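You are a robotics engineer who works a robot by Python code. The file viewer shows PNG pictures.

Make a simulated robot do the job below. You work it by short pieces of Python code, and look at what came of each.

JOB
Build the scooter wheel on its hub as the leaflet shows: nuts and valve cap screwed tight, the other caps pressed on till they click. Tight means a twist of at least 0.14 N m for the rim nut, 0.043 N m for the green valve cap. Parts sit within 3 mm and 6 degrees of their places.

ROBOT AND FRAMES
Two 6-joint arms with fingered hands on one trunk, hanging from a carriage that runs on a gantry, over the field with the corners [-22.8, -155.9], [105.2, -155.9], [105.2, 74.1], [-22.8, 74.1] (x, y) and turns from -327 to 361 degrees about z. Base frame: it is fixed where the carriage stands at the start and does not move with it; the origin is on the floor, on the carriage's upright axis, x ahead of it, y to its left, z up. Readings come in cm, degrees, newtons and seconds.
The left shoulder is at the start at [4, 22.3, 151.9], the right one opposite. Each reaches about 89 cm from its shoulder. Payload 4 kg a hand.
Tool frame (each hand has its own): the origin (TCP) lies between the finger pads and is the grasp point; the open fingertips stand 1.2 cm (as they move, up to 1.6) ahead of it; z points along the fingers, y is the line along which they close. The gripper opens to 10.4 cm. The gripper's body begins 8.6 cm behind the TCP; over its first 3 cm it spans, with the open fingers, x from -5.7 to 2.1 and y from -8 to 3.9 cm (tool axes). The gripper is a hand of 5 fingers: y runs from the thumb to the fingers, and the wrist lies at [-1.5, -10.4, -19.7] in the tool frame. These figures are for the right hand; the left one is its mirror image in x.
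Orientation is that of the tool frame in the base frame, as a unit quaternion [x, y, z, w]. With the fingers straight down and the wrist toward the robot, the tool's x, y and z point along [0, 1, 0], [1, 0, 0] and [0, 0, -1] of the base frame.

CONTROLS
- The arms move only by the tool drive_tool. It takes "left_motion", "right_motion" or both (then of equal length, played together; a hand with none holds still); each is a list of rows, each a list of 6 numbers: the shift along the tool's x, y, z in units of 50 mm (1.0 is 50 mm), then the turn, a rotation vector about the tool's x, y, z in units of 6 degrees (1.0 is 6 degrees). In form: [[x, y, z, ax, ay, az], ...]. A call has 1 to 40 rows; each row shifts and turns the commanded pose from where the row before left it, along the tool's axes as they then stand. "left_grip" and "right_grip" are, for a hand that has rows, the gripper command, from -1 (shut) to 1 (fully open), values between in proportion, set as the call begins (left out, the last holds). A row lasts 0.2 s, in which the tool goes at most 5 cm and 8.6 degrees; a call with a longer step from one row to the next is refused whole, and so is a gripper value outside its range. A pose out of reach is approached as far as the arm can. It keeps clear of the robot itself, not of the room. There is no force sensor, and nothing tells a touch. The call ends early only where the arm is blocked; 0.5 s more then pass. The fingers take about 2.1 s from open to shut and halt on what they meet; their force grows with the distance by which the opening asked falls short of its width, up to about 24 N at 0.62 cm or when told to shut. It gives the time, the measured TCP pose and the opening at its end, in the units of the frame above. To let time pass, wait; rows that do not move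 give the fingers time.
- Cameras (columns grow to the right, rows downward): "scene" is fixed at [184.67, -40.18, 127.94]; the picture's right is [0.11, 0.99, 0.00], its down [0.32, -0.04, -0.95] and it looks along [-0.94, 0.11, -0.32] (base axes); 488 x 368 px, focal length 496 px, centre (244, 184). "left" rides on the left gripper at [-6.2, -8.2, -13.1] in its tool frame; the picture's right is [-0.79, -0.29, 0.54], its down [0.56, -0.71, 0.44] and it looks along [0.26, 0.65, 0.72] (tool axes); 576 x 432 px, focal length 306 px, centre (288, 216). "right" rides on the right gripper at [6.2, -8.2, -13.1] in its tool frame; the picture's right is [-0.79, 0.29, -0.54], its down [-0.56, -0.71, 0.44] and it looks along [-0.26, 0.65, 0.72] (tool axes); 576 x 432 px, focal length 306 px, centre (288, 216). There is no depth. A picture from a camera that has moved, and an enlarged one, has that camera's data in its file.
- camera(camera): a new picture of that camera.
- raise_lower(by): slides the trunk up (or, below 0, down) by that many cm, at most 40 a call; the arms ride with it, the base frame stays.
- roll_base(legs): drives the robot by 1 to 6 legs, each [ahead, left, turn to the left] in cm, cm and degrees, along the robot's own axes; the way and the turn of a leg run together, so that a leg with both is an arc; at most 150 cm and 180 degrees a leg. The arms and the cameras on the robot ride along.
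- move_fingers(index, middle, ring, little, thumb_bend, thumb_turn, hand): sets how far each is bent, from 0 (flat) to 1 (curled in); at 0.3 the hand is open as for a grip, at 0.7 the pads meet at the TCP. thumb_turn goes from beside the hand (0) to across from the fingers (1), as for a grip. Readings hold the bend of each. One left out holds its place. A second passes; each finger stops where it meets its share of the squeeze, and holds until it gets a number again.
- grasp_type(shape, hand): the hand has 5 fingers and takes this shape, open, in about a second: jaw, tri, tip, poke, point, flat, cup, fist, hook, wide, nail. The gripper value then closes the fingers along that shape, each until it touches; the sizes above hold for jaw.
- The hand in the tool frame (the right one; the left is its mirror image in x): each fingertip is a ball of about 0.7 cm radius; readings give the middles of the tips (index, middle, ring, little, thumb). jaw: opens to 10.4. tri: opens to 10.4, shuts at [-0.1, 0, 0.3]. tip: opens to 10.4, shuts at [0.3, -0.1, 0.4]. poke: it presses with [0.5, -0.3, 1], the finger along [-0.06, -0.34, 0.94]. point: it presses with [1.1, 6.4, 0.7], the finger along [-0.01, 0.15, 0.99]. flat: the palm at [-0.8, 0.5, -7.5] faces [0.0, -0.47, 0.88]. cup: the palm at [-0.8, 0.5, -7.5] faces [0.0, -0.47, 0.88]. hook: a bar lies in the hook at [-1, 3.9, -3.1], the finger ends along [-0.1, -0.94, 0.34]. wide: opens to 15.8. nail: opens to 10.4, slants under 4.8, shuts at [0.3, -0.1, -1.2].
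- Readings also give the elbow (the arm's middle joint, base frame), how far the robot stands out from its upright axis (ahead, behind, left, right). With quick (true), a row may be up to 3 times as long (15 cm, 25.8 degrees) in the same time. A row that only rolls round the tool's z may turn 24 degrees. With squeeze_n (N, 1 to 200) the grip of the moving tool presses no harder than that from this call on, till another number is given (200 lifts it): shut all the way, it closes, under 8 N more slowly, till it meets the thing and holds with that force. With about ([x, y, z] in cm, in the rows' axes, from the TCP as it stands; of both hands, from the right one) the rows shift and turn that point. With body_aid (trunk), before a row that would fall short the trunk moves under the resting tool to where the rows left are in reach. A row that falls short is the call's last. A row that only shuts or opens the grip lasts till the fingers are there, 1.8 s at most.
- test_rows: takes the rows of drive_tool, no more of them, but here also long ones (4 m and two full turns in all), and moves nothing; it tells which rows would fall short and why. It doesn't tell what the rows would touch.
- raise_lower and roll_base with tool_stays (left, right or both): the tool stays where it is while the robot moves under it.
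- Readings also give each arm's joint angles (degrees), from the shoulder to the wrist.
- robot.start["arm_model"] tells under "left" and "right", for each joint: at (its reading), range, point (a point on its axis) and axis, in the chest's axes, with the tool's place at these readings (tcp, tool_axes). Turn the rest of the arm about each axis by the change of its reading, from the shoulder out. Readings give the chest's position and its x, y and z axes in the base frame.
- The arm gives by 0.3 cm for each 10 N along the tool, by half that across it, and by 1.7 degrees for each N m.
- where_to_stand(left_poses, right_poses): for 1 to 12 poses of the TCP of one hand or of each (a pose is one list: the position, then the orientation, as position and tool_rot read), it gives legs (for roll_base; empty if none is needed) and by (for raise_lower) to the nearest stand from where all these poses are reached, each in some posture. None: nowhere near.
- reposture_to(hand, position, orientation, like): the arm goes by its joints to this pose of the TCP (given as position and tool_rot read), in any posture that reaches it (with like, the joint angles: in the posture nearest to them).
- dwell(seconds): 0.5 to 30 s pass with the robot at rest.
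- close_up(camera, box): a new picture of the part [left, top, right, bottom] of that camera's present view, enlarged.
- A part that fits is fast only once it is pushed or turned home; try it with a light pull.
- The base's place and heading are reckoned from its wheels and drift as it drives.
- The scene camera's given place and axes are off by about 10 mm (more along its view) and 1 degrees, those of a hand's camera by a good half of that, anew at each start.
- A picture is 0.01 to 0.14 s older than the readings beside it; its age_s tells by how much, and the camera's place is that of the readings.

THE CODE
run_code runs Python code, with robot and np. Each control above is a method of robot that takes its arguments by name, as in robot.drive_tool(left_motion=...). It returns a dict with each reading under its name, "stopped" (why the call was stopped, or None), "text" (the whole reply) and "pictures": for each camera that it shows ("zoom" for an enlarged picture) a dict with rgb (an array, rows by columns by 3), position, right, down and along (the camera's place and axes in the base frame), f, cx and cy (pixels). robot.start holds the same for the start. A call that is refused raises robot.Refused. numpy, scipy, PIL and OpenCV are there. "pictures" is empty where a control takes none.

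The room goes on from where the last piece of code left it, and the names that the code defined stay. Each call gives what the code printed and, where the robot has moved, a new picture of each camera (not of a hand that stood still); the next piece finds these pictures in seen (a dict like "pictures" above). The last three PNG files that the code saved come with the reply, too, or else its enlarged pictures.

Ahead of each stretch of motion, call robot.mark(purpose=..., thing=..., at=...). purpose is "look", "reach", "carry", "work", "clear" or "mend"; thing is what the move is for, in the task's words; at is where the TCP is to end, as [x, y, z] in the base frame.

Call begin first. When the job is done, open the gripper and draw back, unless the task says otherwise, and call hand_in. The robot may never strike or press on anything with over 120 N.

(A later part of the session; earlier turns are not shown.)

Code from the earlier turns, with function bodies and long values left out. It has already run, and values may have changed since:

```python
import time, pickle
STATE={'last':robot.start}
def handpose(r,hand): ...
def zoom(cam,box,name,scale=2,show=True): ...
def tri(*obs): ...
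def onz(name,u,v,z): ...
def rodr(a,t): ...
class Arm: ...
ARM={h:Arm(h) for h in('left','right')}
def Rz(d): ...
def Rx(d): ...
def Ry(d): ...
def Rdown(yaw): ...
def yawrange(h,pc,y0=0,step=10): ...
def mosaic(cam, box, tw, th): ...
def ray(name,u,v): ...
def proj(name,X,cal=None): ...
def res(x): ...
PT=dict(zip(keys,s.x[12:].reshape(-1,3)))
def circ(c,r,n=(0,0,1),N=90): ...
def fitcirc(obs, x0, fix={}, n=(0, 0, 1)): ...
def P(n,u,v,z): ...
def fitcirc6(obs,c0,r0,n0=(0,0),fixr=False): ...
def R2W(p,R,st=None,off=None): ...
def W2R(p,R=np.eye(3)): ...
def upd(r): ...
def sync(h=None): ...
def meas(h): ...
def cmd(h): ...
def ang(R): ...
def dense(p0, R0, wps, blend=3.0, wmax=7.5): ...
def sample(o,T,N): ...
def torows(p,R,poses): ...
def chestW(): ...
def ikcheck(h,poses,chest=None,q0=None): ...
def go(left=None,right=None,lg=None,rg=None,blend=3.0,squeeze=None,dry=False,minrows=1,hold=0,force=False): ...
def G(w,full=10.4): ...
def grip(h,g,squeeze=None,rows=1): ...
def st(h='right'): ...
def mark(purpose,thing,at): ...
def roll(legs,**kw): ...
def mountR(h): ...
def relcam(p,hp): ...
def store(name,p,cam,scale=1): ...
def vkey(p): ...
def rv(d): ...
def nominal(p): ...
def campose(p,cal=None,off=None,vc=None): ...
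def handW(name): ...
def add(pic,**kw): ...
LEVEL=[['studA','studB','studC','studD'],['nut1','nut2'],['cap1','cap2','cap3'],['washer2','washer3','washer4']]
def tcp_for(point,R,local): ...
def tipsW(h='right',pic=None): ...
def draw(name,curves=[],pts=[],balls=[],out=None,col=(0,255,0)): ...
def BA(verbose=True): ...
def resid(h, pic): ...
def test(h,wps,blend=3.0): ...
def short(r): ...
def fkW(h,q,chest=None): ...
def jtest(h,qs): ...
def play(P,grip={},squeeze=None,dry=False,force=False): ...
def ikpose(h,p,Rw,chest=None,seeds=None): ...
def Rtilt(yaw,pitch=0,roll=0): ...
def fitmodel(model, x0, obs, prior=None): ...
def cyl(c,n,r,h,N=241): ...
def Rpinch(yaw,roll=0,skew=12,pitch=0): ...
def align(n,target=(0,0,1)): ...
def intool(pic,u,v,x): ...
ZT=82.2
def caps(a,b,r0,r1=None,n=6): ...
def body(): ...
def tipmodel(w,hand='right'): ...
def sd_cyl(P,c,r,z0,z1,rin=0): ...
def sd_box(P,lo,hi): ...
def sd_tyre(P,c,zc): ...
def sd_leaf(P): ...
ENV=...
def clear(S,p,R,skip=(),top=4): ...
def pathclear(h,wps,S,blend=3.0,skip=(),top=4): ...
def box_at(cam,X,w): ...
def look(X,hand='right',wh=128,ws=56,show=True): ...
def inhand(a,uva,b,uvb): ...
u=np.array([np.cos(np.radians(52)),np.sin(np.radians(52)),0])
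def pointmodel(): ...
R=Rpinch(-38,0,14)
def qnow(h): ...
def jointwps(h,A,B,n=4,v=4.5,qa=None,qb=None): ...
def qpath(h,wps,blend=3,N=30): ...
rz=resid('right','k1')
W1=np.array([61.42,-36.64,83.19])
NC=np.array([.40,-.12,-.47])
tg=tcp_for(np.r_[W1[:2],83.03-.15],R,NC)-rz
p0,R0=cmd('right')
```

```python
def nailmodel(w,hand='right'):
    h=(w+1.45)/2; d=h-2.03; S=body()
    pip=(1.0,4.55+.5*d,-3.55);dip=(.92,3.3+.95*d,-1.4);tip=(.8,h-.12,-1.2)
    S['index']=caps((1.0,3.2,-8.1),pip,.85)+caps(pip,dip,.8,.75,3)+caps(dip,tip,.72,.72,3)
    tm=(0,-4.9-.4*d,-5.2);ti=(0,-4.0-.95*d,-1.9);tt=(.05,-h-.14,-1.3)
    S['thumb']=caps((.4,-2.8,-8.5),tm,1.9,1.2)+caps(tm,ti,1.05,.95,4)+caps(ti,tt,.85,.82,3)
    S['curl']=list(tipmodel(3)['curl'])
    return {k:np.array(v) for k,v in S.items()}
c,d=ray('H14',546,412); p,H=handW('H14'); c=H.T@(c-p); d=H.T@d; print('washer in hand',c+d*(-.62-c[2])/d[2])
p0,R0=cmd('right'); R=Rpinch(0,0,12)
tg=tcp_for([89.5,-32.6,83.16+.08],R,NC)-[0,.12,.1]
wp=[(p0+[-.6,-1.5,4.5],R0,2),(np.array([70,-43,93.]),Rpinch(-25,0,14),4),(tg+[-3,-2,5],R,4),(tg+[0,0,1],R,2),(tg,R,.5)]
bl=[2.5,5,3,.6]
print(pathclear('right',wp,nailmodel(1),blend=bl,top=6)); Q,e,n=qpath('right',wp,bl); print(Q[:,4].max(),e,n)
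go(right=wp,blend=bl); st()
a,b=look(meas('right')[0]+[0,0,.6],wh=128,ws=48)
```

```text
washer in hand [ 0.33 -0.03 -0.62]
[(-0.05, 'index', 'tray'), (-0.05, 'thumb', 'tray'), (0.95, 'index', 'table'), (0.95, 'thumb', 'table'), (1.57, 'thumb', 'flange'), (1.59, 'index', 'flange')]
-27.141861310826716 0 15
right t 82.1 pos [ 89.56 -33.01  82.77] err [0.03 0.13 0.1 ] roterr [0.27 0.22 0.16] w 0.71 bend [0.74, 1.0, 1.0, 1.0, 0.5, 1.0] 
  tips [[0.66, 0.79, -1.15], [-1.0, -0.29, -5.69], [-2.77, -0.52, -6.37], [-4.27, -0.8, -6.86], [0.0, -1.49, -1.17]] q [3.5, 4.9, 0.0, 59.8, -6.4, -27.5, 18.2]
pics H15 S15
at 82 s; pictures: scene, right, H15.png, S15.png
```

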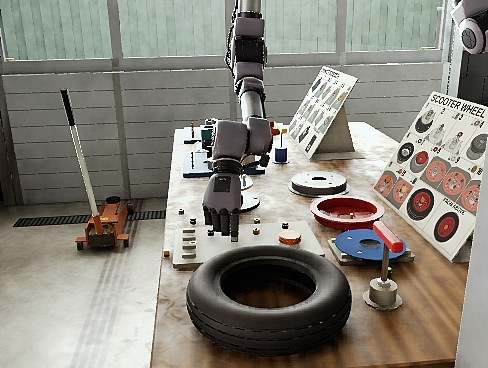

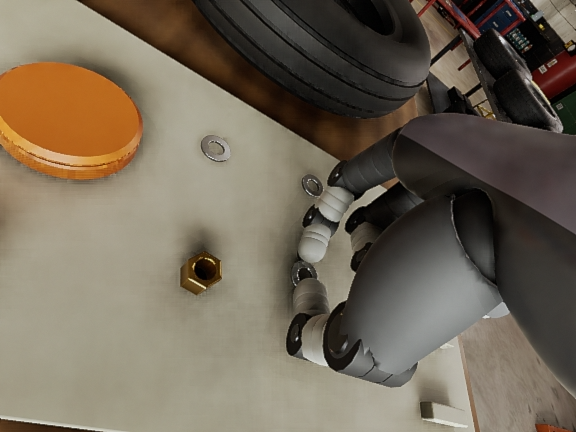

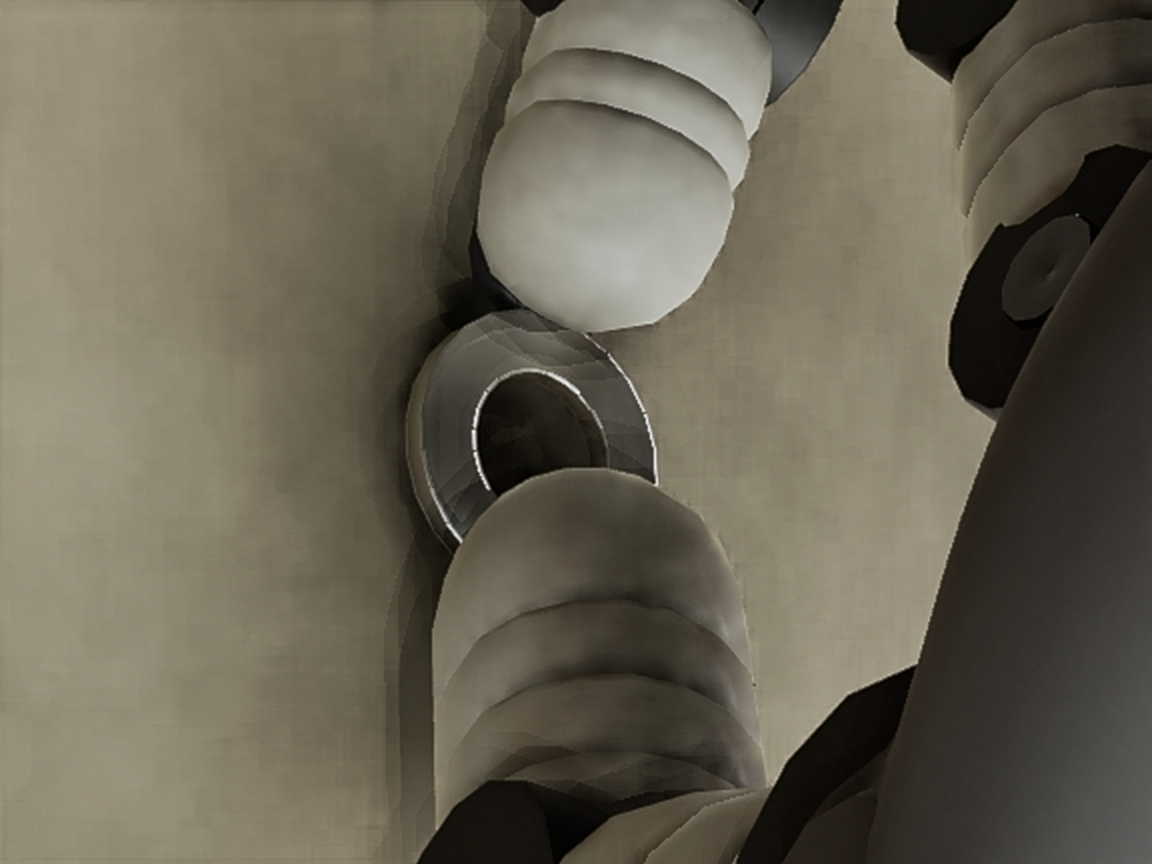

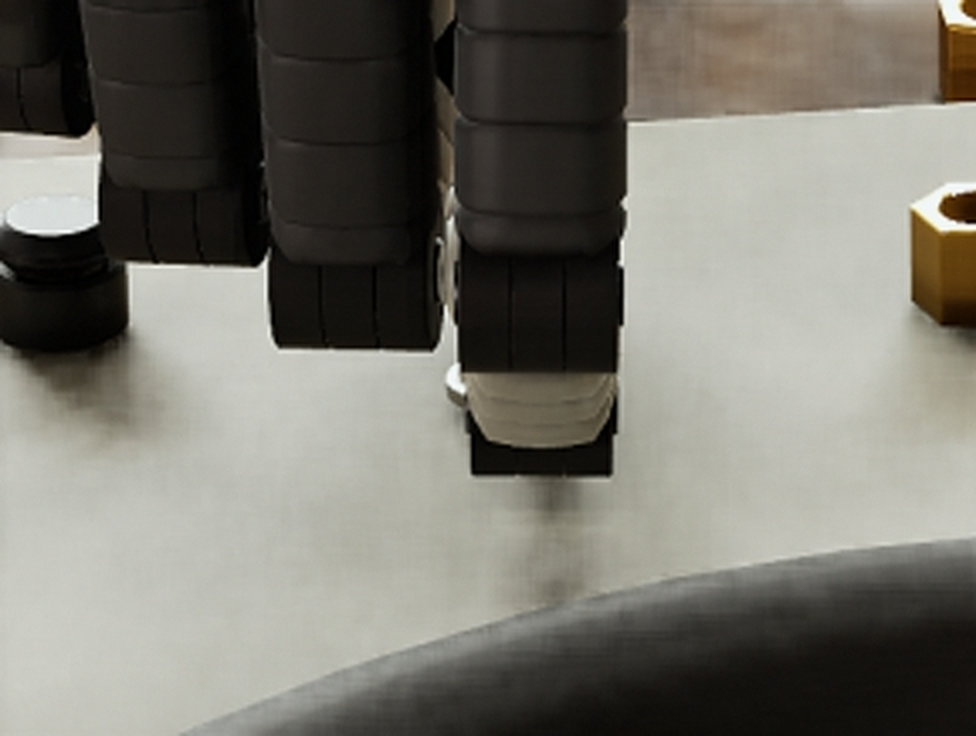

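```python
FT={'right':np.array([0.3,9.75,-2.4]),'left':np.array([-0.3,9.75,-2.4])}   # midway between index and middle tips, fingers straight
def twopose(h,C,rad,axis,beta,ft=None,roll=0):
    # axis: turn of the hands' line from the y axis (deg, ccw from above)
    yaw=(-90 if h=='right' else 90)+axis; out=np.array([np.cos(np.radians(yaw)),np.sin(np.radians(yaw)),0])
    R=rodr(out,np.radians(roll))@Rtilt(yaw,beta); ft=FT[h] if ft is None else ft
    return np.array(C)+rad*out-R@ft,R
seeds=[[0,20,90,s4,s5,s6] for s4,s5,s6 in[(0,-70,90),(0,-70,-90),(40,-70,60),(-40,-70,-60),(0,-60,0)]]
for beta in(58,68):
  for X in(28,36):
    for z in(84,97):
        print('beta',beta,'X',X,'z',z)
        for ax in(-42,-20,0,20,42):
            o=[ikpose(h,*twopose(h,[X,0,z],8.2,ax,beta),chest=[0,0,152,0],seeds=seeds) for h in('right','left')]
            print('   ',ax,o[0][0],o[0][1],o[1][0],o[1][1])
```

```text
beta 58 X 28 z 84
    -42 27.51 [-28. -10. 109. -19. -66. 112.] 19.1 [ -4. -10.  87. -11. -97.  49.]
    -20 22.14 [-24. -10. 105. -10. -76.  97.] 17.99 [-11. -10.  95.  -7. -91.  67.]
    0 19.08 [-18. -10. 101.  -7. -84.  82.] 19.07 [-18. -10. 101.  -7. -84.  82.]
    20 17.99 [-11. -10.  95.  -7. -91.  67.] 22.12 [-24. -10. 105. -10. -76.  97.]
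    42 19.09 [ -4. -10.  87. -11. -97.  49.] 27.48 [-28. -10. 109. -19. -66. 112.]
beta 58 X 28 z 97
    -42 37.69 [ -38.  -10.  141.   -8.  -71. -172.] 29.42 [  -1.  -10.  112.  -31. -115.   36.]
    -20 40.16 [ -39.  -10.  139.   -3.  -78. -172.] 29.05 [  -7.  -10.  120.  -29. -115.   54.]
    0 35.14 [ -10.  -10.  128.  -39. -112.   63.] 35.14 [ -10.  -10.  128.  -39. -112.   63.]
    20 29.05 [  -7.  -10.  120.  -29. -115.   54.] 40.15 [ -39.  -10.  139.   -3.  -78. -172.]
    42 29.4 [  -1.  -10.  112.  -31. -115.   36.] 37.67 [ -38.  -10.  141.   -8.  -71. -172.]
beta 58 X 36 z 84
    -42 25.64 [-17. -10. 100. -18. -69. 121.] 15.17 [ 10. -10.  70.  -5. -94.  54.]
    -20 19.78 [-12. -10.  95.  -8. -77. 104.] 14.63 [  2. -10.  81.  -2. -90.  72.]
    0 16.21 [ -5. -10.  89.  -3. -84.  88.] 16.21 [ -5. -10.  89.  -3. -84.  88.]
    20 14.63 [  2. -10.  81.  -2. -90.  72.] 19.77 [-12. -10.  95.  -8. -77. 104.]
    42 15.16 [ 10. -10.  70.  -5. -94.  55.] 25.62 [-17. -10. 100. -18. -69. 121.]
beta 58 X 36 z 97
    -42 38.07 [ -27.  -10.  134.  -12.  -72. -172.] 21.59 [   9.  -10.   97.  -15. -115.   50.]
    -20 33.53 [  -6.  -10.  122.  -33. -105.   89.] 21.68 [   3.  -10.  106.  -14. -115.   68.]
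    0 24.9 [  -3.  -10.  114.  -18. -110.   82.] 24.89 [  -3.  -10.  114.  -18. -110.   82.]
    20 21.69 [   3.  -10.  106.  -14. -115.   68.] 33.5 [  -6.  -10.  122.  -33. -105.   89.]
    42 21.58 [   9.  -10.   97.  -15. -115.   50.] 38.06 [ -27.  -10.  134.  -12.  -72. -172.]
beta 68 X 28 z 84
    -42 0.63 [ -34.  -10.   99. -157.   48.  -68.] 11.54 [   1.  -10.   81.    4. -102.   52.]
    -20 0.0 [ -26.   -3.   95. -150.   62.  -84.] 9.31 [ -9. -10.  92.  11. -95.  69.]
    0 10.06 [-18. -10. 101.  12. -85.  83.] 10.05 [-18. -10. 101.  12. -85.  83.]
    20 9.31 [ -9. -10.  92.  11. -95.  69.] 0.0 [ -26.   -3.   95. -150.   62.  -84.]
    42 11.54 [   1.  -10.   81.    5. -102.   52.] 0.63 [ -34.  -10.   99. -157.   48.  -68.]
beta 68 X 28 z 97
    -42 33.67 [ -44.  -10.  140.    1.  -68. -172.] 19.38 [   2.  -10.  106.   -6. -115.   49.]
    -20 24.46 [ -23.  -10.  133.  -10. -103.   87.] 16.46 [  -8.  -10.  117.    1. -115.   68.]
    0 18.16 [ -17.  -10.  126.   -1. -112.   81.] 18.15 [ -17.  -10.  126.   -1. -112.   81.]
    20 16.46 [  -8.  -10.  117.    1. -115.   68.] 24.45 [ -23.  -10.  133.  -10. -103.   87.]
    42 19.38 [   2.  -10.  106.   -6. -115.   49.] 33.67 [ -44.  -10.  140.    1.  -68. -172.]
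beta 68 X 36 z 84
    -42 18.88 [-22. -10. 102.  -1. -63. 116.] 8.2 [ 16. -10.  62.  10. -97.  55.]
    -20 0.0 [ -13.   -3.   87. -151.   65.  -82.] 6.59 [  5. -10.  78.  14. -93.  72.]
    0 7.86 [ -5. -10.  89.  14. -85.  87.] 7.85 [ -5. -10.  89.  14. -85.  87.]
    20 6.59 [  5. -10.  78.  14. -93.  72.] 0.0 [ -13.   -3.   87. -151.   65.  -82.]
    42 8.2 [ 16. -10.  62.  10. -97.  55.] 18.87 [-22. -10. 102.  -1. -63. 116.]
beta 68 X 36 z 97
    -42 33.53 [ -31.  -10.  133.   -2.  -71. -172.] 13.51 [  13.  -10.   91.    5. -115.   58.]
    -20 20.18 [ -12.  -10.  123.   -4. -102.   99.] 11.84 [   4.  -10.  104.    9. -115.   77.]
    0 14.11 [  -5.  -10.  114.    6. -110.   90.] 14.1 [  -5.  -10.  114.    6. -110.   90.]
    20 11.84 [   4.  -10.  104.    9. -115.   77.] 20.16 [ -12.  -10.  123.   -4. -102.   99.]
    42 13.5 [  13.  -10.   91.    5. -115.   58.] 33.52 [ -31.  -10.  133.   -2.  -71. -172.]
at 82 s; pictures: none, as the robot has not moved
```

```python
add('h4',gA=(343,331),gB=(537,216),gC=(796,393),gD=(636,528))
add('s6',gA=(357,231),gB=(671,246),gC=(654,345),gD=(326,328))
LEVEL.append(['gA','gB','gC','gD'])
BA(False)
hs=np.array([PT['g'+k] for k in'ABCD']);GC=hs.mean(0);print(hs,GC,np.degrees(np.arctan2(*(hs-GC)[:,1::-1].T)),np.linalg.norm(hs-GC,axis=1))
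hs=np.array([PT['stud'+k] for k in'ABCD']);HC=hs.mean(0);print(hs,HC,np.degrees(np.arctan2(*(hs-HC)[:,1::-1].T)),np.linalg.norm(hs-HC,axis=1))
for ch in([40,14,148,0],[42,16,150,0],[42,16,152,0],[44,14,152,0]):
    print(ch)
    for n,p,y in[('grey',[57.1,-6,82.7],45),('grey up',[57.1,-6,95],45),('hub',[65.7,-31.3,86.7],63),('hub up',[65.7,-31.3,95],63),('hub',[65.7,-31.3,87],35),('blue',[97.7,-5.9,83],35),('blue up',[97.7,-5.9,92],35)]:
        print('   ',n,ikpose('right',np.array(p,float),Rdown(y),chest=ch))
```

```text
tip b2 [-0.05, -2.72, 0.27] [ 0.12 -0.03]
[[ 53.25  -8.    84.7 ]
 [ 55.33  -1.83  84.7 ]
 [ 61.53  -3.92  84.7 ]
 [ 59.43 -10.09  84.7 ]] [57.39 -5.96 84.7 ] [-153.75  116.38   26.22  -63.63] [4.62 4.62 4.62 4.61]
[[ 69.   -28.02  90.72]
 [ 62.49 -28.04  90.7 ]
 [ 62.5  -34.54  90.71]
 [ 69.   -34.53  90.71]] [ 65.75 -31.28  90.71] [  45.07  135.09 -134.91  -44.96] [4.6 4.6 4.6 4.6]
[40, 14, 148, 0]
    grey (0.0, array([-40.,   2., 109.,  37., -47., -64.]))
    grey up (0.0, array([-48.,   2., 134.,  30., -60., -52.]))
    hub (0.0, array([-24.,  47.,  87.,  90., -55., -87.]))
    hub up (0.0, array([-39.,  69., 104., 105., -39., -79.]))
    hub (0.0, array([-34.,  47.,  96.,  79., -32., -54.]))
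    blue (0.0, array([ 29.,  -1.,  41.,  30., -42., -53.]))
    blue up (0.0, array([ 21.,  -1.,  70.,  22., -61., -41.]))
[42, 16, 150, 0]
    grey (0.0, array([-41.,   6., 105.,  43., -42., -67.]))
    grey up (0.0, array([-52.,   9., 131.,  34., -52., -51.]))
    hub (0.0, array([-23.,  46.,  80.,  93., -56., -95.]))
    hub up (0.0, array([-39.,  67.,  98., 109., -41., -87.]))
    hub (0.0, array([-34.,  47.,  90.,  89., -32., -66.]))
    blue (0.0, array([ 27.,   2.,  40.,  35., -41., -57.]))
    blue up (0.0, array([ 18.,   1.,  71.,  25., -59., -42.]))
[42, 16, 152, 0]
    grey (0.0, array([-39.,   6., 100.,  46., -40., -70.]))
    grey up (0.0, array([-50.,   8., 127.,  35., -51., -54.]))
    hub (0.0, array([-19.,  43.,  75.,  91., -58., -98.]))
    hub up (0.0, array([-34.,  60.,  95., 103., -46., -87.]))
    hub (0.0, array([-30.,  44.,  85.,  89., -34., -70.]))
    blue (0.0, array([ 35.,   2.,  22.,  44., -33., -68.]))
    blue up (0.0, array([ 19.,   1.,  66.,  26., -56., -45.]))
[44, 14, 152, 0]
    grey (0.0, array([-41.,   3., 101.,  44., -39., -72.]))
    grey up (0.0, array([-53.,   3., 128.,  34., -51., -58.]))
    hub (0.0, array([-25.,  43.,  81.,  91., -54., -96.]))
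    hub up (0.0, array([-40.,  62., 100., 103., -41., -85.]))
    hub (0.0, array([-34.,  43.,  90.,  86., -31., -68.]))
    blue (0.0, array([ 24.,  -0.,  40.,  34., -38., -57.]))
    blue up (0.0, array([ 15.,  -1.,  71.,  23., -57., -43.]))
at 82 s; pictures: none, as the robot has not moved
```

```python
p0,R0=cmd('right')
mark('clear','washer',p0+[0,0,4])
grip('right',G(2.6),squeeze=200)
a,b=look(meas('right')[0]+[0,0,.6],wh=128,ws=48,show=False)
R=Rdown(45)
mark('reach','grey rim half',[57.4,-6,83])
wp=[(p0+[0,0,7],R0,2.5),(np.array([74,-26,97.]),Rdown(15),4.5),(np.array([57.4,-20.3,95.]),R,4.5)]
print(pathclear('right',wp,nailmodel(2.6),blend=[4,8],top=4))
go(right=wp,blend=[4,8])
roll([[0,14,0]])
upd(robot.grasp_type(shape='wide',hand='right')); st()
zoom('scene',box_at('scene',[89.5,-32.6,83.3],64),'x1')
```

```text
pics H16 S16
[(0.07, 'index', 'tray'), (0.07, 'thumb', 'tray'), (1.07, 'index', 'table'), (1.07, 'thumb', 'table')]
base [43.36, 14.28, 0.8] chest [43.17, 14.11, 151.86]
right t 89.0 pos [57.41 -6.06 95.12] err [0.   0.04 0.01] roterr [ 0.11 -0.04  0.11] w 14.0 bend [0.14, 0.16, 0.18, 0.09, 0.0, 0.96] 
  tips [[1.29, 8.18, -1.54], [-0.98, 8.32, -1.39], [-3.31, 7.62, -1.3], [-5.82, 6.98, -3.06], [0.14, -7.08, -0.42]] q [-52.0, 3.9, 0.0, 128.1, 33.6, -51.1, -56.6]
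at 89 s; pictures: scene, right, left, x1.png
```

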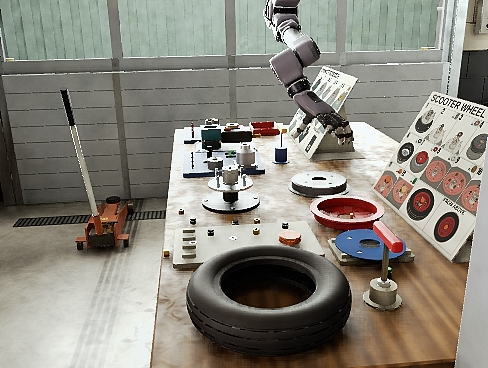

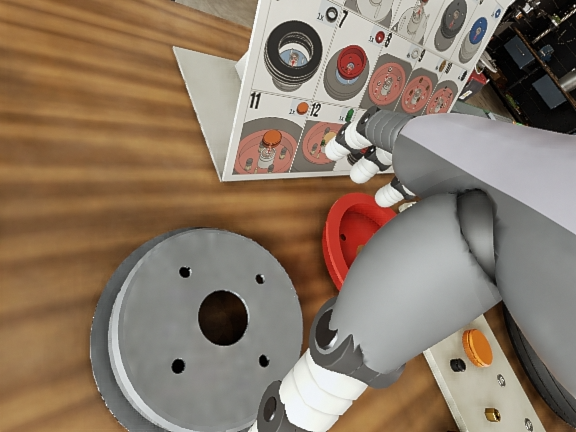

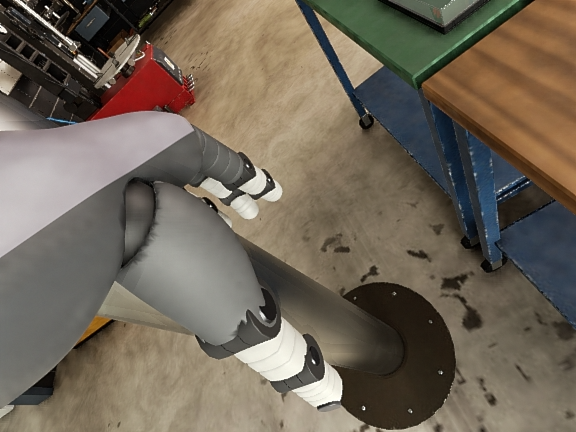

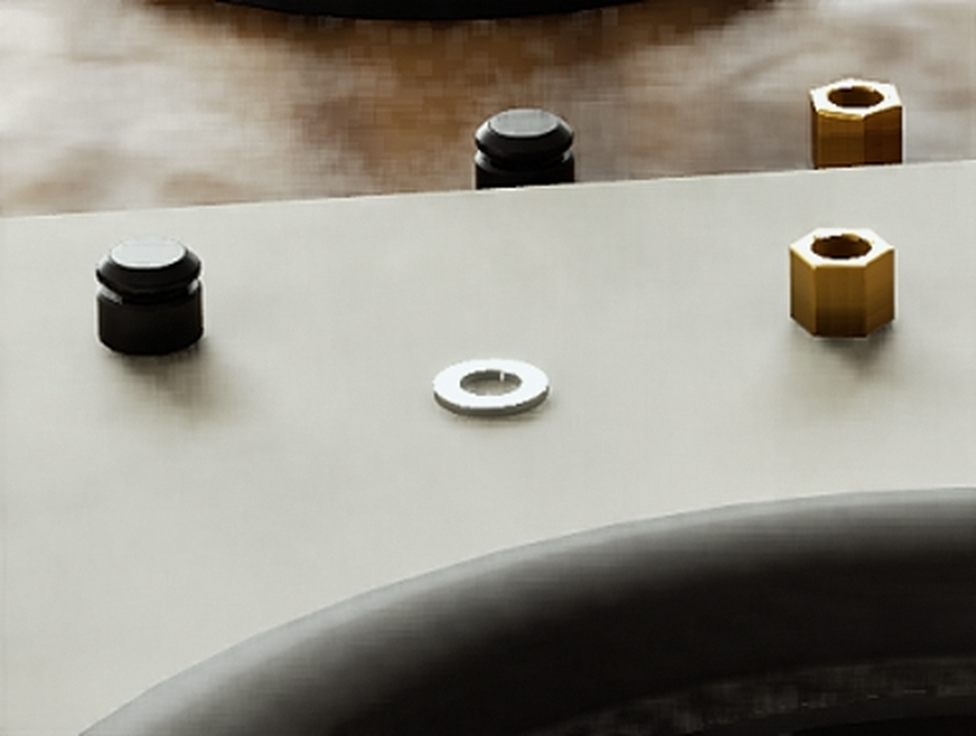

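```python
r=robot.camera(camera='right'); print(r.keys())
PT['w1t']=onz('x1',491,383,83.33); print(PT['w1t'])
zoom('right',[80,215,368,431],'m1')
zoom('right',[420,315,576,432],'m2')
zoom('scene',[270,90,390,180],'m3')
```

```text
dict_keys(['stopped', 'text', 'taken', 'pictures'])
[ 89.49 -32.77  83.33]
at 89 s; pictures: m1.png, m2.png, m3.png
```

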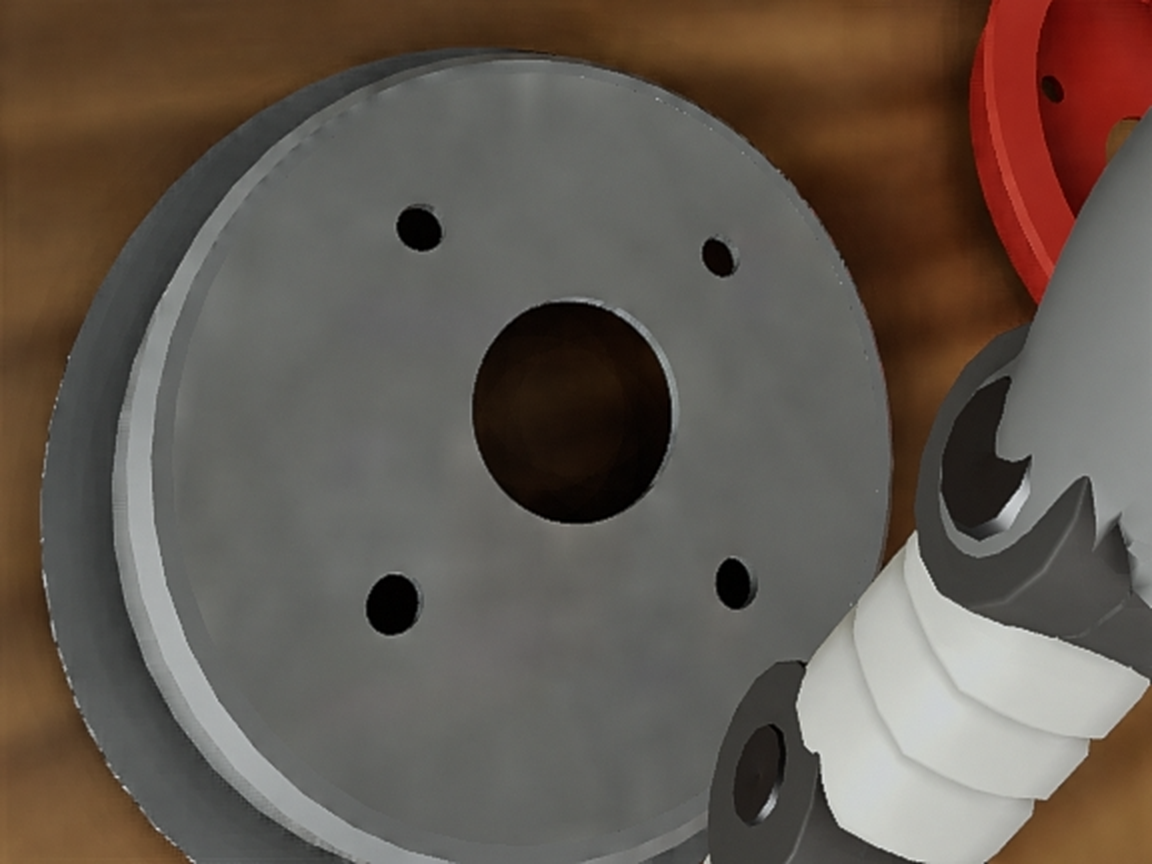

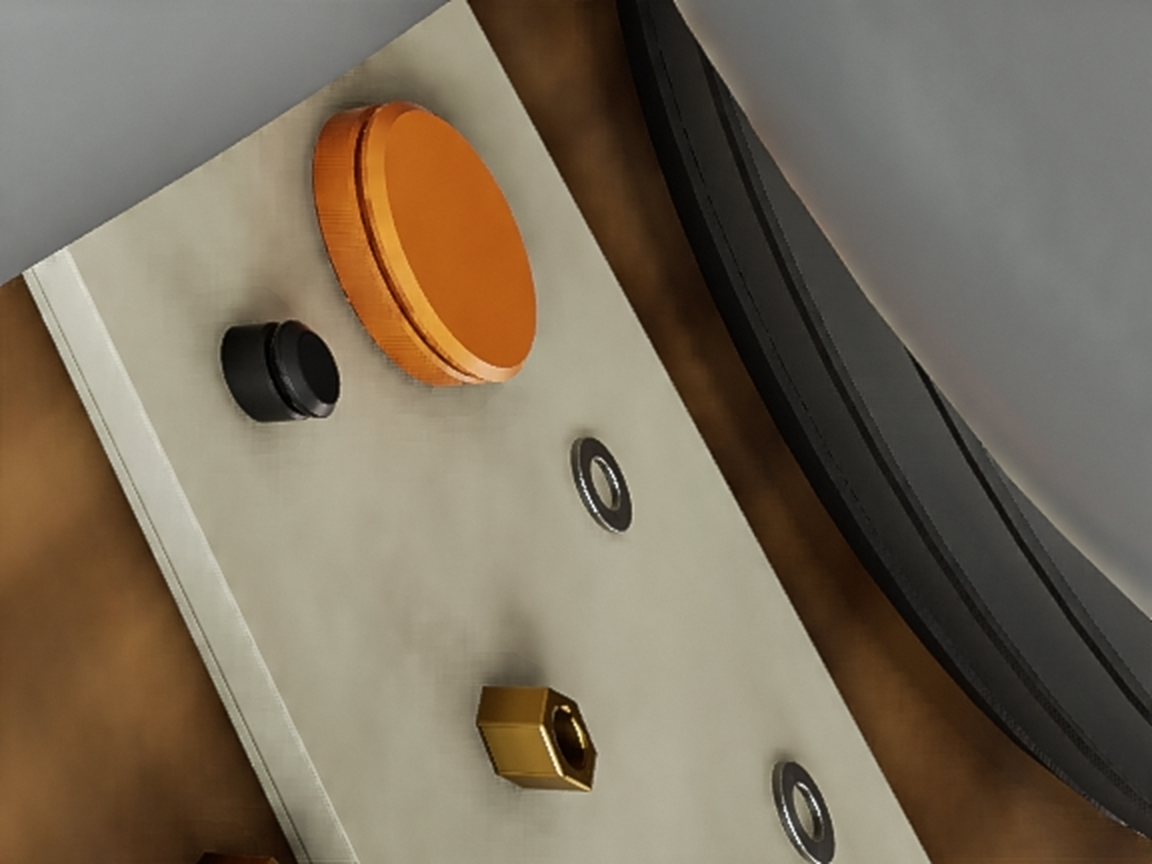

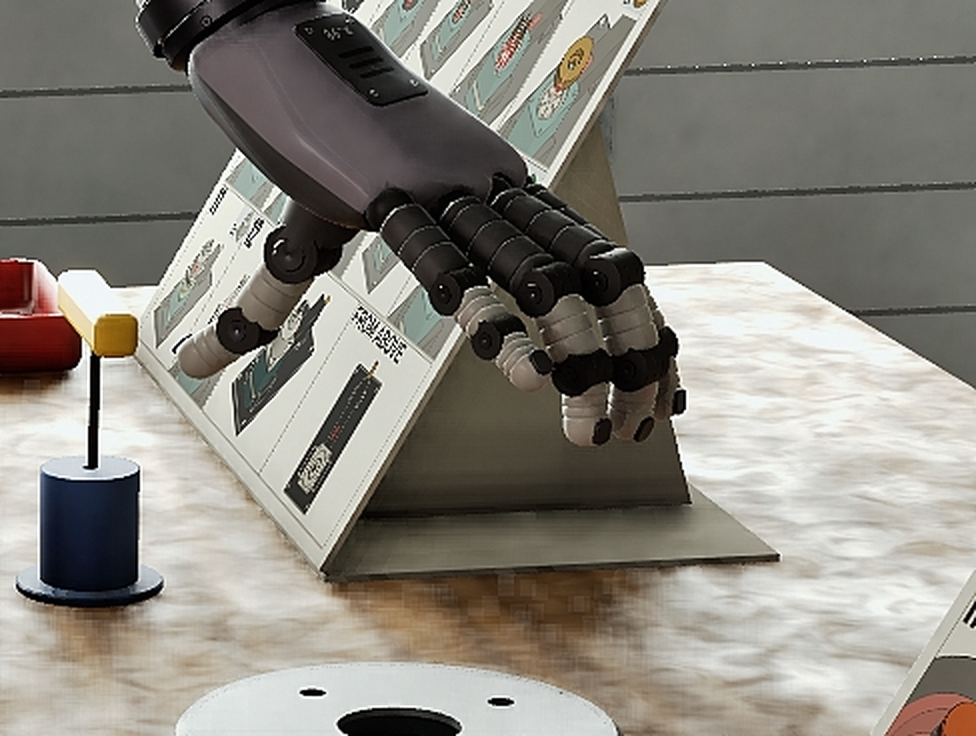

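```python
add('m1',gA=(395,603),gB=(420,227),gC=(721,256),gD=(737,583))
add('m2',washer3=(605,484),washer4=(807,811),nut3=(570,735))
BA()
for h in ARM: ARM[h].rng[1,0]=-23
def rollmin(p): return np.interp(p,[18,25,35,50],[-9.5,-12,-16,-22])
rs=np.random.RandomState(0)
def allik(h,p,Rw,chest,n=14):
    c=np.array(chest[:3],float);C=Rz(chest[3]); a=ARM[h]; sol=[]
    for i in range(n):
        s=[rs.uniform(-30,50),rs.uniform(0,40),rs.uniform(50,120),rs.uniform(-160,160),rs.choice([-1,1])*rs.uniform(30,100),rs.uniform(-150,150)]
        q,e=a.ik(C.T@(p-c),C.T@Rw,s,45)
        if e<.05 and q[1]>=rollmin(q[0]) and not any(np.abs(q-t).max()<3 for t in sol): sol.append(q)
    return [q.round(0).astype(int).tolist() for q in sol]
t=time.time()
for beta in(60,70,80):
  for X,zc in((35,152),(45,152),(50,145),(55,140),(40,160)):
    print(beta,X,zc,[allik('right',*twopose('right',[X,0,z],7.7,0,beta),[0,0,zc,0],10) for z in(84,96)])
print(time.time()-t)
```

```text
tip b2 [-0.05, -2.72, 0.27] [ 0.11 -0.03]
rms 0.6153140876750879
scene [ 0.13  0.14 -0.63 -0.26 -0.51  0.89] +- [0.34 0.14 0.25 0.07 0.13 0.08]
right [-0.63  0.15  0.25 -0.01 -0.12  0.02] +- [0.04 0.04 0.05 0.08 0.08 0.09]
left [-0.  0. -0.  0.  0.  0.] +- [0.35 0.35 0.35 0.35 0.35 0.35]
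stand 1 [ 0.08  0.16 -0.01 -0.07] +- [0.12 0.11 0.02 0.11]
stand 2 [ 0.02  0.25  0.01 -0.13] +- [0.16 0.14 0.02 0.15]
('right', 21.8) [ 0.03  0.02 -0.01  0.01 -0.02  0.02]
('right', 31.8) [-0.    0.02 -0.01  0.02 -0.    0.06]
('right', 74.7) [ 0.   -0.01  0.01 -0.09 -0.04  0.1 ]
('right', 89.0) [ 0.    0.    0.06 -0.03 -0.07 -0.  ]
60 35 152 [[[-6, -6, 83, -162, 78, -95]], []]
60 45 152 [[[12, -4, 63, -161, 75, -94]], [[9, -6, 88, -163, 97, -87]]]
60 50 145 [[[18, -5, 67, -161, 85, -90]], [[20, -6, 87, -162, 105, -83]]]
60 55 140 [[[28, -4, 62, -161, 89, -88]], [[31, -5, 79, -161, 108, -81]]]
60 40 160 [[[9, -4, 49, -158, 60, -101]], [[1, -5, 83, -162, 84, -92]]]
70 35 152 [[], [[-8, 0, 103, -147, 95, -87]]]
70 45 152 [[[12, 0, 58, -145, 73, -101]], []]
70 50 145 [[], [[19, 0, 84, -146, 101, -83]]]
70 55 140 [[[27, 0, 59, -147, 87, -92]], [[30, 0, 77, -146, 104, -81]]]
70 40 160 [[[10, 0, 43, -141, 60, -112]], [[1, 0, 79, -147, 82, -95]]]
80 35 152 [[[-6, -9, 89, 35, -85, 85], [-5, 4, 72, -131, 74, -107]], [[-8, 6, 98, -131, 89, -89]]]
80 45 152 [[[11, -7, 69, 37, -82, 85], [13, 3, 51, -131, 73, -110]], [[9, 5, 79, -132, 89, -92], [8, -9, 96, 34, -101, 99]]]
80 50 145 [[[17, -7, 74, 36, -90, 93], [19, 4, 57, -133, 81, -102]], [[17, -9, 96, 36, -108, 106], [18, 5, 79, -132, 96, -85]]]
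80 55 140 [[[26, -7, 71, 37, -93, 96], [27, 4, 53, -134, 84, -98]], [[29, 4, 73, -132, 99, -83], [27, -8, 90, 38, -110, 110]]]
80 40 160 [[[11, -6, 54, 40, -69, 75], [13, 2, 33, -125, 61, -125]], [[2, 4, 73, -132, 80, -101], [0, -9, 90, 34, -90, 90]]]
7.467458009719849
at 89 s; pictures: none, as the robot has not moved
```

```python
def twomodel(hand):
    S=body(); T=tipmodel(2.2)
    S['fing']=caps((1.0,3.2,-8.2),(1.48,9.61,-2.52),.88,.72,10)+caps((-1.05,3.2,-8.3),(-.95,9.9,-2.3),.88,.72,10)
    S['thumb']=list(T['thumb']); S['curl']=list(T['curl'][9:])
    S['wrist']=caps((-1.5,-6.1,-13.9),(-1.5,-7,-15),3.9,3.9,2)+[(-1.5,-10.4,-19.3,6.0)]
    S={k:np.array(v) for k,v in S.items()}
    if hand=='left':
        for v in S.values(): v[:,0]*=-1
    return S
def armspheres(h,q,chest):
    c,C=chest; p,Rr,Pj,Aj=ARM[h].fk(q,True); W=c+Pj@C.T
    ax=C@Aj[3]; f0=W[3]; t=np.dot(W[4]-f0,ax); f1=f0+ax*t
    return {'forearm':np.array(caps(W[2],f0,5.5,5,3)+caps(f0,f1,4.5,4.5,6)+caps(f1,W[4],4.8,5.5,3))}
ENV['pole1']=lambda P:sd_cyl(P,(121,-91),8,0,250);ENV['pole2']=lambda P:sd_cyl(P,(119,79),8,0,250)
ENV['cabinet']=lambda P:sd_box(P,[131,-16,70],[190,40,150])
ENV['other']=lambda P:np.minimum(sd_box(P,[-40,-44.5,ZT],[42.5,-8,90]),np.minimum(sd_box(P,[-40,-44.5,ZT],[35,-8,95]),sd_box(P,[-16,-3,ZT],[30,22,110])))
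def fullclear(h,p,Rw,chest,q0,S=None,skip=(),top=3):
    c,C=chest; q,e=ARM[h].ik(C.T@(p-c),C.T@Rw,q0,60)
    o=clear(S or twomodel(h),p,Rw,skip,top)+clear(armspheres(h,q,chest),np.zeros(3),np.eye(3),skip,top)
    return q,e,sorted(o)[:top]
def stand_for(C,hd,X=46,z=152): return np.array([C[0]-X*np.cos(np.radians(hd)),C[1]-X*np.sin(np.radians(hd)),z]),Rz(hd)
QTWO=np.array([10,-6,70,38,-85,85.])
BETA=84
for n,C,rad,hd,skip in[('grey',[57.4,-6,83.6],8.7,30,('grey',)),('grey hub',[65.75,-31.3,86.9],8.7,48.5,()),('grey hub hi',[65.75,-31.3,95],8.1,48.5,()),('blue',[97.7,-5.9,83.95],8.1,50,('blue',)),('blue',[97.7,-5.9,83.95],8.1,45,('blue',)),('blue hi',[97.7,-5.9,94],7.6,48,()),('tyre',[115.8,-29.3,83.6],14.5,48,('tyre',)),('red',[79.6,-5.1,84.2],9.8,84,('red','grey','blue'))]:
    ch=stand_for(C,hd); print(n,ch[0])
    for h in('right','left'):
        q,e,cl=fullclear(h,*twopose(h,C,rad,hd,BETA),ch,QTWO,skip=skip); print('    ',h,q.round(0),round(e,2),cl)
```

```text
grey [ 17.56 -29.   152.  ]
     right [ 14.  -3.  63.  45. -81.  82.] 0.0 [(0.52, 'fing', 'table'), (5.12, 'palm', 'studs'), (5.3, 'palm', 'flange')]
     left [ 14.  -3.  63.  45. -81.  82.] 0.0 [(-0.55, 'forearm', 'other'), (0.52, 'fing', 'table'), (6.28, 'cam', 'leaflet')]
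grey hub [ 35.27 -65.75 152.  ]
     right [ 12.  -3.  73.  44. -86.  87.] 0.0 [(2.41, 'fing', 'flange'), (3.06, 'fing', 'foot'), (3.06, 'fing', 'studs')]
     left [ 12.  -3.  73.  44. -86.  87.] 0.0 [(2.35, 'fing', 'flange'), (3.04, 'fing', 'foot'), (3.22, 'fing', 'studs')]
grey hub hi [ 35.27 -65.75 152.  ]
     right [  9.  -5.  92.  42. -97.  98.] 0.0 [(4.49, 'fing', 'studs'), (6.13, 'fing', 'post'), (6.8, 'fing', 'flange')]
     left [  9.  -5.  92.  42. -97.  98.] 0.0 [(4.61, 'fing', 'studs'), (6.07, 'fing', 'post'), (6.77, 'fing', 'flange')]
blue [ 68.13 -41.14 152.  ]
     right [ 14.  -4.  64.  44. -81.  83.] 0.0 [(0.87, 'fing', 'table'), (1.91, 'palm', 'wrench'), (2.5, 'fing', 'wrench')]
     left [ 14.  -4.  64.  44. -81.  83.] 0.0 [(0.87, 'fing', 'table'), (1.81, 'fing', 'red'), (4.82, 'wrist', 'leaflet')]
blue [ 65.17 -38.43 152.  ]
     right [ 14.  -4.  64.  44. -81.  83.] 0.0 [(0.87, 'fing', 'table'), (3.11, 'palm', 'wrench'), (3.52, 'palm', 'tyre')]
     left [ 14.  -4.  64.  44. -81.  83.] 0.0 [(0.87, 'fing', 'table'), (2.48, 'fing', 'red'), (3.44, 'wrist', 'leaflet')]
blue hi [ 66.92 -40.08 152.  ]
     right [  9.  -6.  89.  42. -96.  96.] 0.0 [(4.73, 'fing', 'wrench'), (6.9, 'palm', 'wrench'), (8.94, 'fing', 'blue')]
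     left [  9.  -6.  90.  42. -96.  96.] 0.0 [(8.94, 'fing', 'blue'), (9.01, 'fing', 'red'), (9.39, 'wrist', 'leaflet')]
tyre [ 85.02 -63.48 152.  ]
     right [ 15.   3.  62.  51. -83.  80.] 0.0 [(0.52, 'fing', 'table'), (7.2, 'curl', 'table'), (7.88, 'palm', 'table')]
     left [ 15.   3.  62.  51. -83.  80.] 0.0 [(0.52, 'fing', 'table'), (3.89, 'fing', 'tray'), (5.69, 'fing', 'blue')]
red [ 74.79 -50.85 152.  ]
     right [ 14.  -2.  65.  46. -82.  83.] 0.0 [(1.12, 'fing', 'table'), (7.27, 'fing', 'tray'), (7.33, 'wrist', 'wrench')]
     left [ 14.  -2.  65.  46. -82.  83.] 0.0 [(1.12, 'fing', 'table'), (7.8, 'curl', 'table'), (8.44, 'palm', 'table')]
at 89 s; pictures: none, as the robot has not moved
```

```python
print(onz('sc0',310,160,ZT),onz('sc0',356,158,ZT)); c,d=ray('sc0',357,78); cc=onz('sc0',310,160,ZT); print(c+d*(cc[0]-c[0])/d[0])
c,d=ray('sc0',433,91.5); c2=onz('s2',640,222,ZT); print(c2,c+d*(c2[0]-c[0])/d[0], onz('s3',970,352,ZT))
def sd_leaf2(P):
    n=np.array([0,-26.4,14.5]);n/=np.linalg.norm(n)
    return np.maximum((P-[0,-2.6,82.6])@n,sd_box(P,[-16,-3,82],[30,20,107]))
ENV['other']=lambda P:np.minimum(sd_box(P,[-40,-44.5,ZT],[42.5,-8,90]),sd_box(P,[-40,-44.5,ZT],[35,-8,95])); ENV['leaflet2']=sd_leaf2
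def rel2W(ch,p,Rr): return ch[0]+ch[1]@(np.array(p)-[0,0,ch[0][2]]),ch[1]@Rr
def travel(h,X=47,z=119,rad=17,tilt=55):
    return twopose(h,[X,0,z],rad,0,BETA,roll=tilt if h=='right' else -tilt)
for h in('right','left'):
    p,Rr=travel(h); print(h,p,Rr@[0,.75,.66],ARM[h].ik(p-[0,0,152],Rr,QTWO,100))
ch=stand_for([57.4,-6],42)
for h in('right','left'):
    print(fullclear(h,*twopose(h,[57.4,-6,83.6],8.7,42,BETA),ch,QTWO,skip=('grey',)))
```

```text
[30.   -1.94 82.2 ] [30.23 13.71 82.2 ]
[ 30.    12.62 108.6 ]
[63.03  7.29 82.2 ] [ 63.03  21.74 108.69] [104.44   8.26  82.2 ]
right [ 39.09 -13.59 124.17] [ 0.67  0.58 -0.47] (array([-17.75,  25.57, 139.49,  61.33, -58.37,  84.54]), 0.0)
left [ 39.09  13.59 124.17] [ 0.67 -0.58 -0.47] (array([-17.73,  25.57, 139.48,  61.31, -58.38,  84.54]), 0.0)
(array([ 14.48,  -3.05,  63.31,  44.79, -80.72,  81.98]), 0.0, [(0.52, 'fing', 'table'), (5.36, 'palm', 'flange'), (5.55, 'curl', 'flange')])
(array([ 14.47,  -3.05,  63.33,  44.77, -80.73,  81.98]), 0.0, [(0.52, 'fing', 'table'), (4.4, 'wrist', 'leaflet2'), (4.62, 'forearm', 'leaflet2')])
at 89 s; pictures: none, as the robot has not moved
```

```python
def baseW():
    r=STATE['last']; b=r['robot x, y, heading']; c,C=chestW()
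    pb=R2W(np.array([b[0],b[1],0]),np.eye(3))[0]
    return np.r_[(c[:2]+pb[:2])/2,c[2]],np.degrees(np.arctan2(C[1,0],C[0,0]))
def arcM(th):
    t=np.radians(th)
    return np.eye(2) if abs(t)<1e-6 else np.array([[np.sin(t),-(1-np.cos(t))],[1-np.cos(t),np.sin(t)]])/t
def leg_to(b0,h0,b1,h1):
    d=Rz(h0)[:2,:2].T@(np.array(b1)[:2]-np.array(b0)[:2]); al=np.linalg.solve(arcM(h1-h0),d)
    return [float(round(al[0],2)),float(round(al[1],2)),float(round(h1-h0,2))]
def leg_poses(b0,h0,leg,n=15):
    return [(np.r_[np.array(b0)[:2]+Rz(h0)[:2,:2]@arcM(leg[2]*t)@(np.array(leg[:2])*t),b0[2]],h0+leg[2]*t) for t in np.linspace(0,1,n)]
def sweep(b0,h0,leg,rel,models=None,extra=None,skip=(),top=4):
    # rel: hand-> (p,R,q) in the chest frame
    best={}
    for b,hd in leg_poses(b0,h0,leg):
        C=Rz(hd)
        for h,(p,Rr,q) in rel.items():
            o=clear((models or {}).get(h) or twomodel(h),b+C@p,C@Rr,skip,3)+clear(armspheres(h,q,(b,C)),np.zeros(3),np.eye(3),skip,3)
            for d,a,k in o: best[(h,a,k)]=min(best.get((h,a,k),9e9),d)
        if extra is not None:
            for d,a,k in clear(extra,b,C,skip,3): best[('',a,k)]=min(best.get(('',a,k),9e9),d)
    return sorted([(d,*k) for k,d in best.items()])[:top]
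def pathfull(h,wps,blend=3,S=None,skip=(),start=None,chest=None,q0=None,top=4):
    o,T=dense(*(start or cmd(h)),wps,blend); ch=chest or chestW(); q=qnow(h) if q0 is None else q0; best={};Q=[];w=0
    for p,Rr in sample(o,T,30):
        q,e,cl=fullclear(h,p,Rr,ch,q,S,skip); Q.append(q); w=max(w,e)
        for d,a,k in cl: best[(a,k)]=min(best.get((a,k),9e9),d)
    Q=np.array(Q); print(h,'rows',int(np.ceil(T[-1])),'ikerr',round(w,2),'qmin',Q.min(0).round(),'qmax',Q.max(0).round(),sorted([(d,*k) for k,d in best.items()])[:top]); return Q
b0,h0=baseW(); ch0=(b0,Rz(h0)); TR={};rel={}
for h in('right','left'):
    p,Rr=travel(h,54,117,14,45); TR[h]=rel2W(ch0,p,Rr); rel[h]=(p-[0,0,b0[2]],Rr,ARM[h].ik(p-[0,0,b0[2]],Rr,QTWO,100)[0]); print(TR[h][0],rel[h][2])
pr,Rr=cmd('right'); pl,Rl=cmd('left')
wr=[(np.array([66,-8,108.]),Rtilt(15,15),4.5),(*TR['right'],4.5)]
wl=[(pl+[-4,-3,14],Rtilt(20,15),4.5),(*TR['left'],4.5)]
pathfull('right',wr,8);pathfull('left',wl,8)
ch1=stand_for(GC,42); leg=leg_to(b0,h0,ch1[0],42); print(leg,sweep(b0,h0,leg,rel))
for h in('right','left'):
    s=(ch1[0]+ch1[1]@rel[h][0],ch1[1]@rel[h][1])
    pathfull(h,[(*twopose(h,[GC[0],GC[1],90],10.5,42,BETA),4.5)],start=s,chest=ch1,q0=rel[h][2])
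```

```text
[ 90.38   4.23 123.47] [  1.74   7.97 126.7   53.25 -81.87  88.27]
[ 90.2   25.42 123.47] [  1.75   7.97 126.69  53.24 -81.87  88.26]
right rows 19 ikerr 0 qmin [ -52.  -10.  127.    5. -107.  -55.] qmax [  2.  15. 143.  54. -52.  88.] [(9.61, 'thumb', 'grey'), (11.35, 'fing', 'leaflet'), (12.21, 'thumb', 'table'), (12.47, 'forearm', 'leaflet2')]
left rows 16 ikerr 0 qmin [   2.    8.   76.   14. -108.   -5.] qmax [ 27.  21. 127.  55. -62.  88.] [(6.13, 'fing', 'leaflet'), (8.3, 'curl', 'leaflet'), (10.79, 'palm', 'leaflet'), (12.78, 'curl', 'pole2')]
[-37.99, -41.36, 41.52] [(5.39, 'left', 'forearm', 'leaflet2'), (6.08, 'left', 'fing', 'leaflet'), (7.98, 'left', 'curl', 'leaflet'), (8.68, 'left', 'palm', 'leaflet')]
right rows 9 ikerr 0 qmin [  2.  -1.  81.  46. -91.  88.] qmax [ 10.   8. 126.  53. -82.  91.] [(4.73, 'fing', 'grey'), (6.92, 'fing', 'table'), (8.21, 'curl', 'studs'), (9.69, 'fing', 'red')]
left rows 9 ikerr 0 qmin [  2.  -1.  81.  46. -91.  88.] qmax [ 10.   8. 126.  53. -82.  91.] [(4.37, 'wrist', 'leaflet2'), (4.62, 'fing', 'grey'), (4.66, 'forearm', 'leaflet2'), (8.84, 'fing', 'leaflet')]
at 89 s; pictures: none, as the robot has not moved
```

```python
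wr=[(np.array([73,-10,108.]),Rtilt(10,10),4.5),(*TR['right'],4.5)]
pathfull('right',wr,8)
go(right=wr,left=wl,blend=8,dry=True)
mark('reach','grey rim half',twopose('right',[GC[0],GC[1],83.6],8.2,42,BETA)[0])
for h in('right','left'):
    upd(robot.move_fingers(hand=h,index=0,middle=0,ring=.93,little=.93,thumb_bend=.6,thumb_turn=1))
go(right=wr,left=wl,blend=8,squeeze=200); st('right');st('left')
```

```text
right rows 19 ikerr 0 qmin [ -52.   -3.  127.    8. -102.  -55.] qmax [  2.  14. 138.  54. -52.  88.] [(9.55, 'thumb', 'grey'), (11.38, 'fing', 'leaflet'), (12.15, 'thumb', 'table'), (14.91, 'fing', 'red')]
left 19 {'err': 0, 'jump': np.float64(9.9), 'margin': array([ 68.,  31.,  17., 109.,   7.,  84.]), 'q': array([  2.,   8., 127.,  53., -82.,  88.])}
right 19 {'err': 0, 'jump': np.float64(10.9), 'margin': array([ 15.,  20.,   6., 110.,  13.,  84.]), 'q': array([  2.,   8., 127.,  53., -82.,  88.])}
right t 96.1 pos [ 90.28   4.39 123.66] err [-0.1   0.15  0.19] roterr [ 0.09 -0.19  0.08] w 10.58 bend [0.0, 0.0, 0.93, 0.93, 0.6, 1.0] 
  tips [[1.51, 9.58, -2.34], [-1.0, 10.67, -1.88], [-2.47, -1.62, -4.99], [-4.07, -1.67, -5.46], [-0.02, -2.05, 0.24]] q [1.6, 7.7, 0.0, 126.7, 53.2, -81.9, 87.9]
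left t 96.1 pos [ 90.26  25.42 123.63] err [ 0.06 -0.    0.16] roterr [0.28 0.25 0.11] w 10.94 bend [0.0, 0.0, 0.93, 0.91, 0.59, 1.0] 
  tips [[-1.55, 9.98, -2.77], [1.03, 10.69, -1.97], [2.53, -1.55, -4.93], [4.02, -1.77, -5.11], [0.08, -2.05, 0.3]] q [2.0, 7.6, 0.0, 126.7, 52.7, -82.5, 88.4]
at 96 s; pictures: scene, right, left
```

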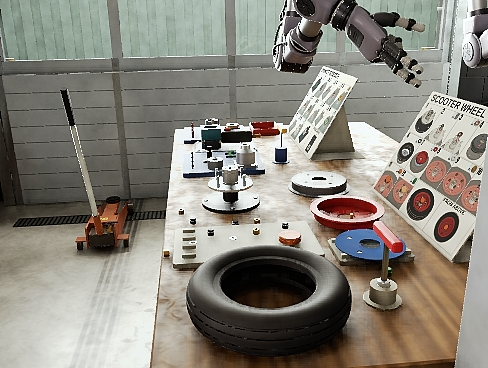

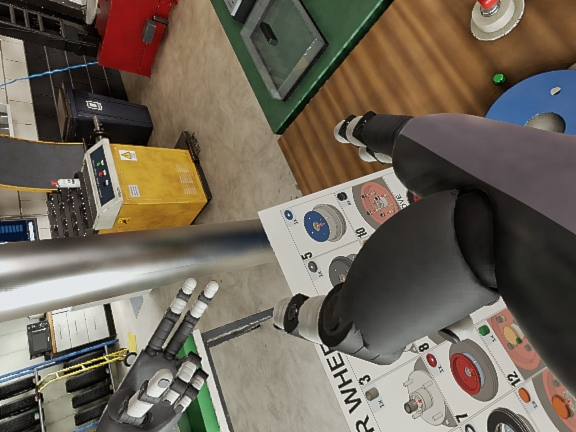

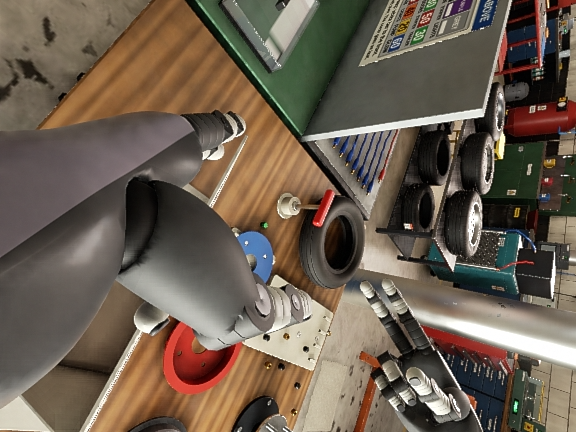

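```python
store('L2',seen['left'],'left')
for h in('right','left'): upd(robot.move_fingers(hand=h,ring=0))
b0,h0=baseW(); ch1=stand_for(GC,42,X=50); leg=leg_to(b0,h0,ch1[0],42); print(leg,ch1[0],sweep(b0,h0,leg,rel))
roll([leg]); print(baseW()); st('right');st('left')
```

```text
[-41.81, -42.81, 41.52] [ 20.23 -39.42 152.  ] [(5.39, 'left', 'forearm', 'leaflet2'), (6.08, 'left', 'fing', 'leaflet'), (7.98, 'left', 'curl', 'leaflet'), (8.68, 'left', 'palm', 'leaflet')]
base [19.74, -41.29, 42.1] chest [19.99, -41.1, 151.98]
(array([ 19.76, -40.89, 151.99]), np.float64(42.16428736989547))
right t 102.8 pos [ 61.67 -16.88 123.52] err [0. 0. 0.] roterr [0. 0. 0.] w 10.58 bend [0.0, 0.0, 0.0, 0.93, 0.44, 1.0] 
  tips [[1.51, 9.58, -2.34], [-1.0, 10.67, -1.88], [-3.49, 9.73, -2.35], [-4.07, -1.67, -5.46], [-0.02, -2.05, 0.24]] q [1.6, 7.6, 0.0, 126.8, 53.1, -82.0, 87.9]
left t 102.8 pos [ 47.79  -1.25 123.54] err [0. 0. 0.] roterr [0. 0. 0.] w 12.58 bend [0.0, 0.0, 0.0, 0.93, 0.14, 1.0] 
  tips [[-1.55, 9.98, -2.77], [1.03, 10.69, -1.97], [3.51, 9.68, -2.41], [3.94, -1.63, -5.6], [0.29, -3.73, 0.52]] q [1.9, 7.9, 0.0, 126.7, 53.3, -82.1, 88.5]
at 103 s; pictures: scene, right, left
```

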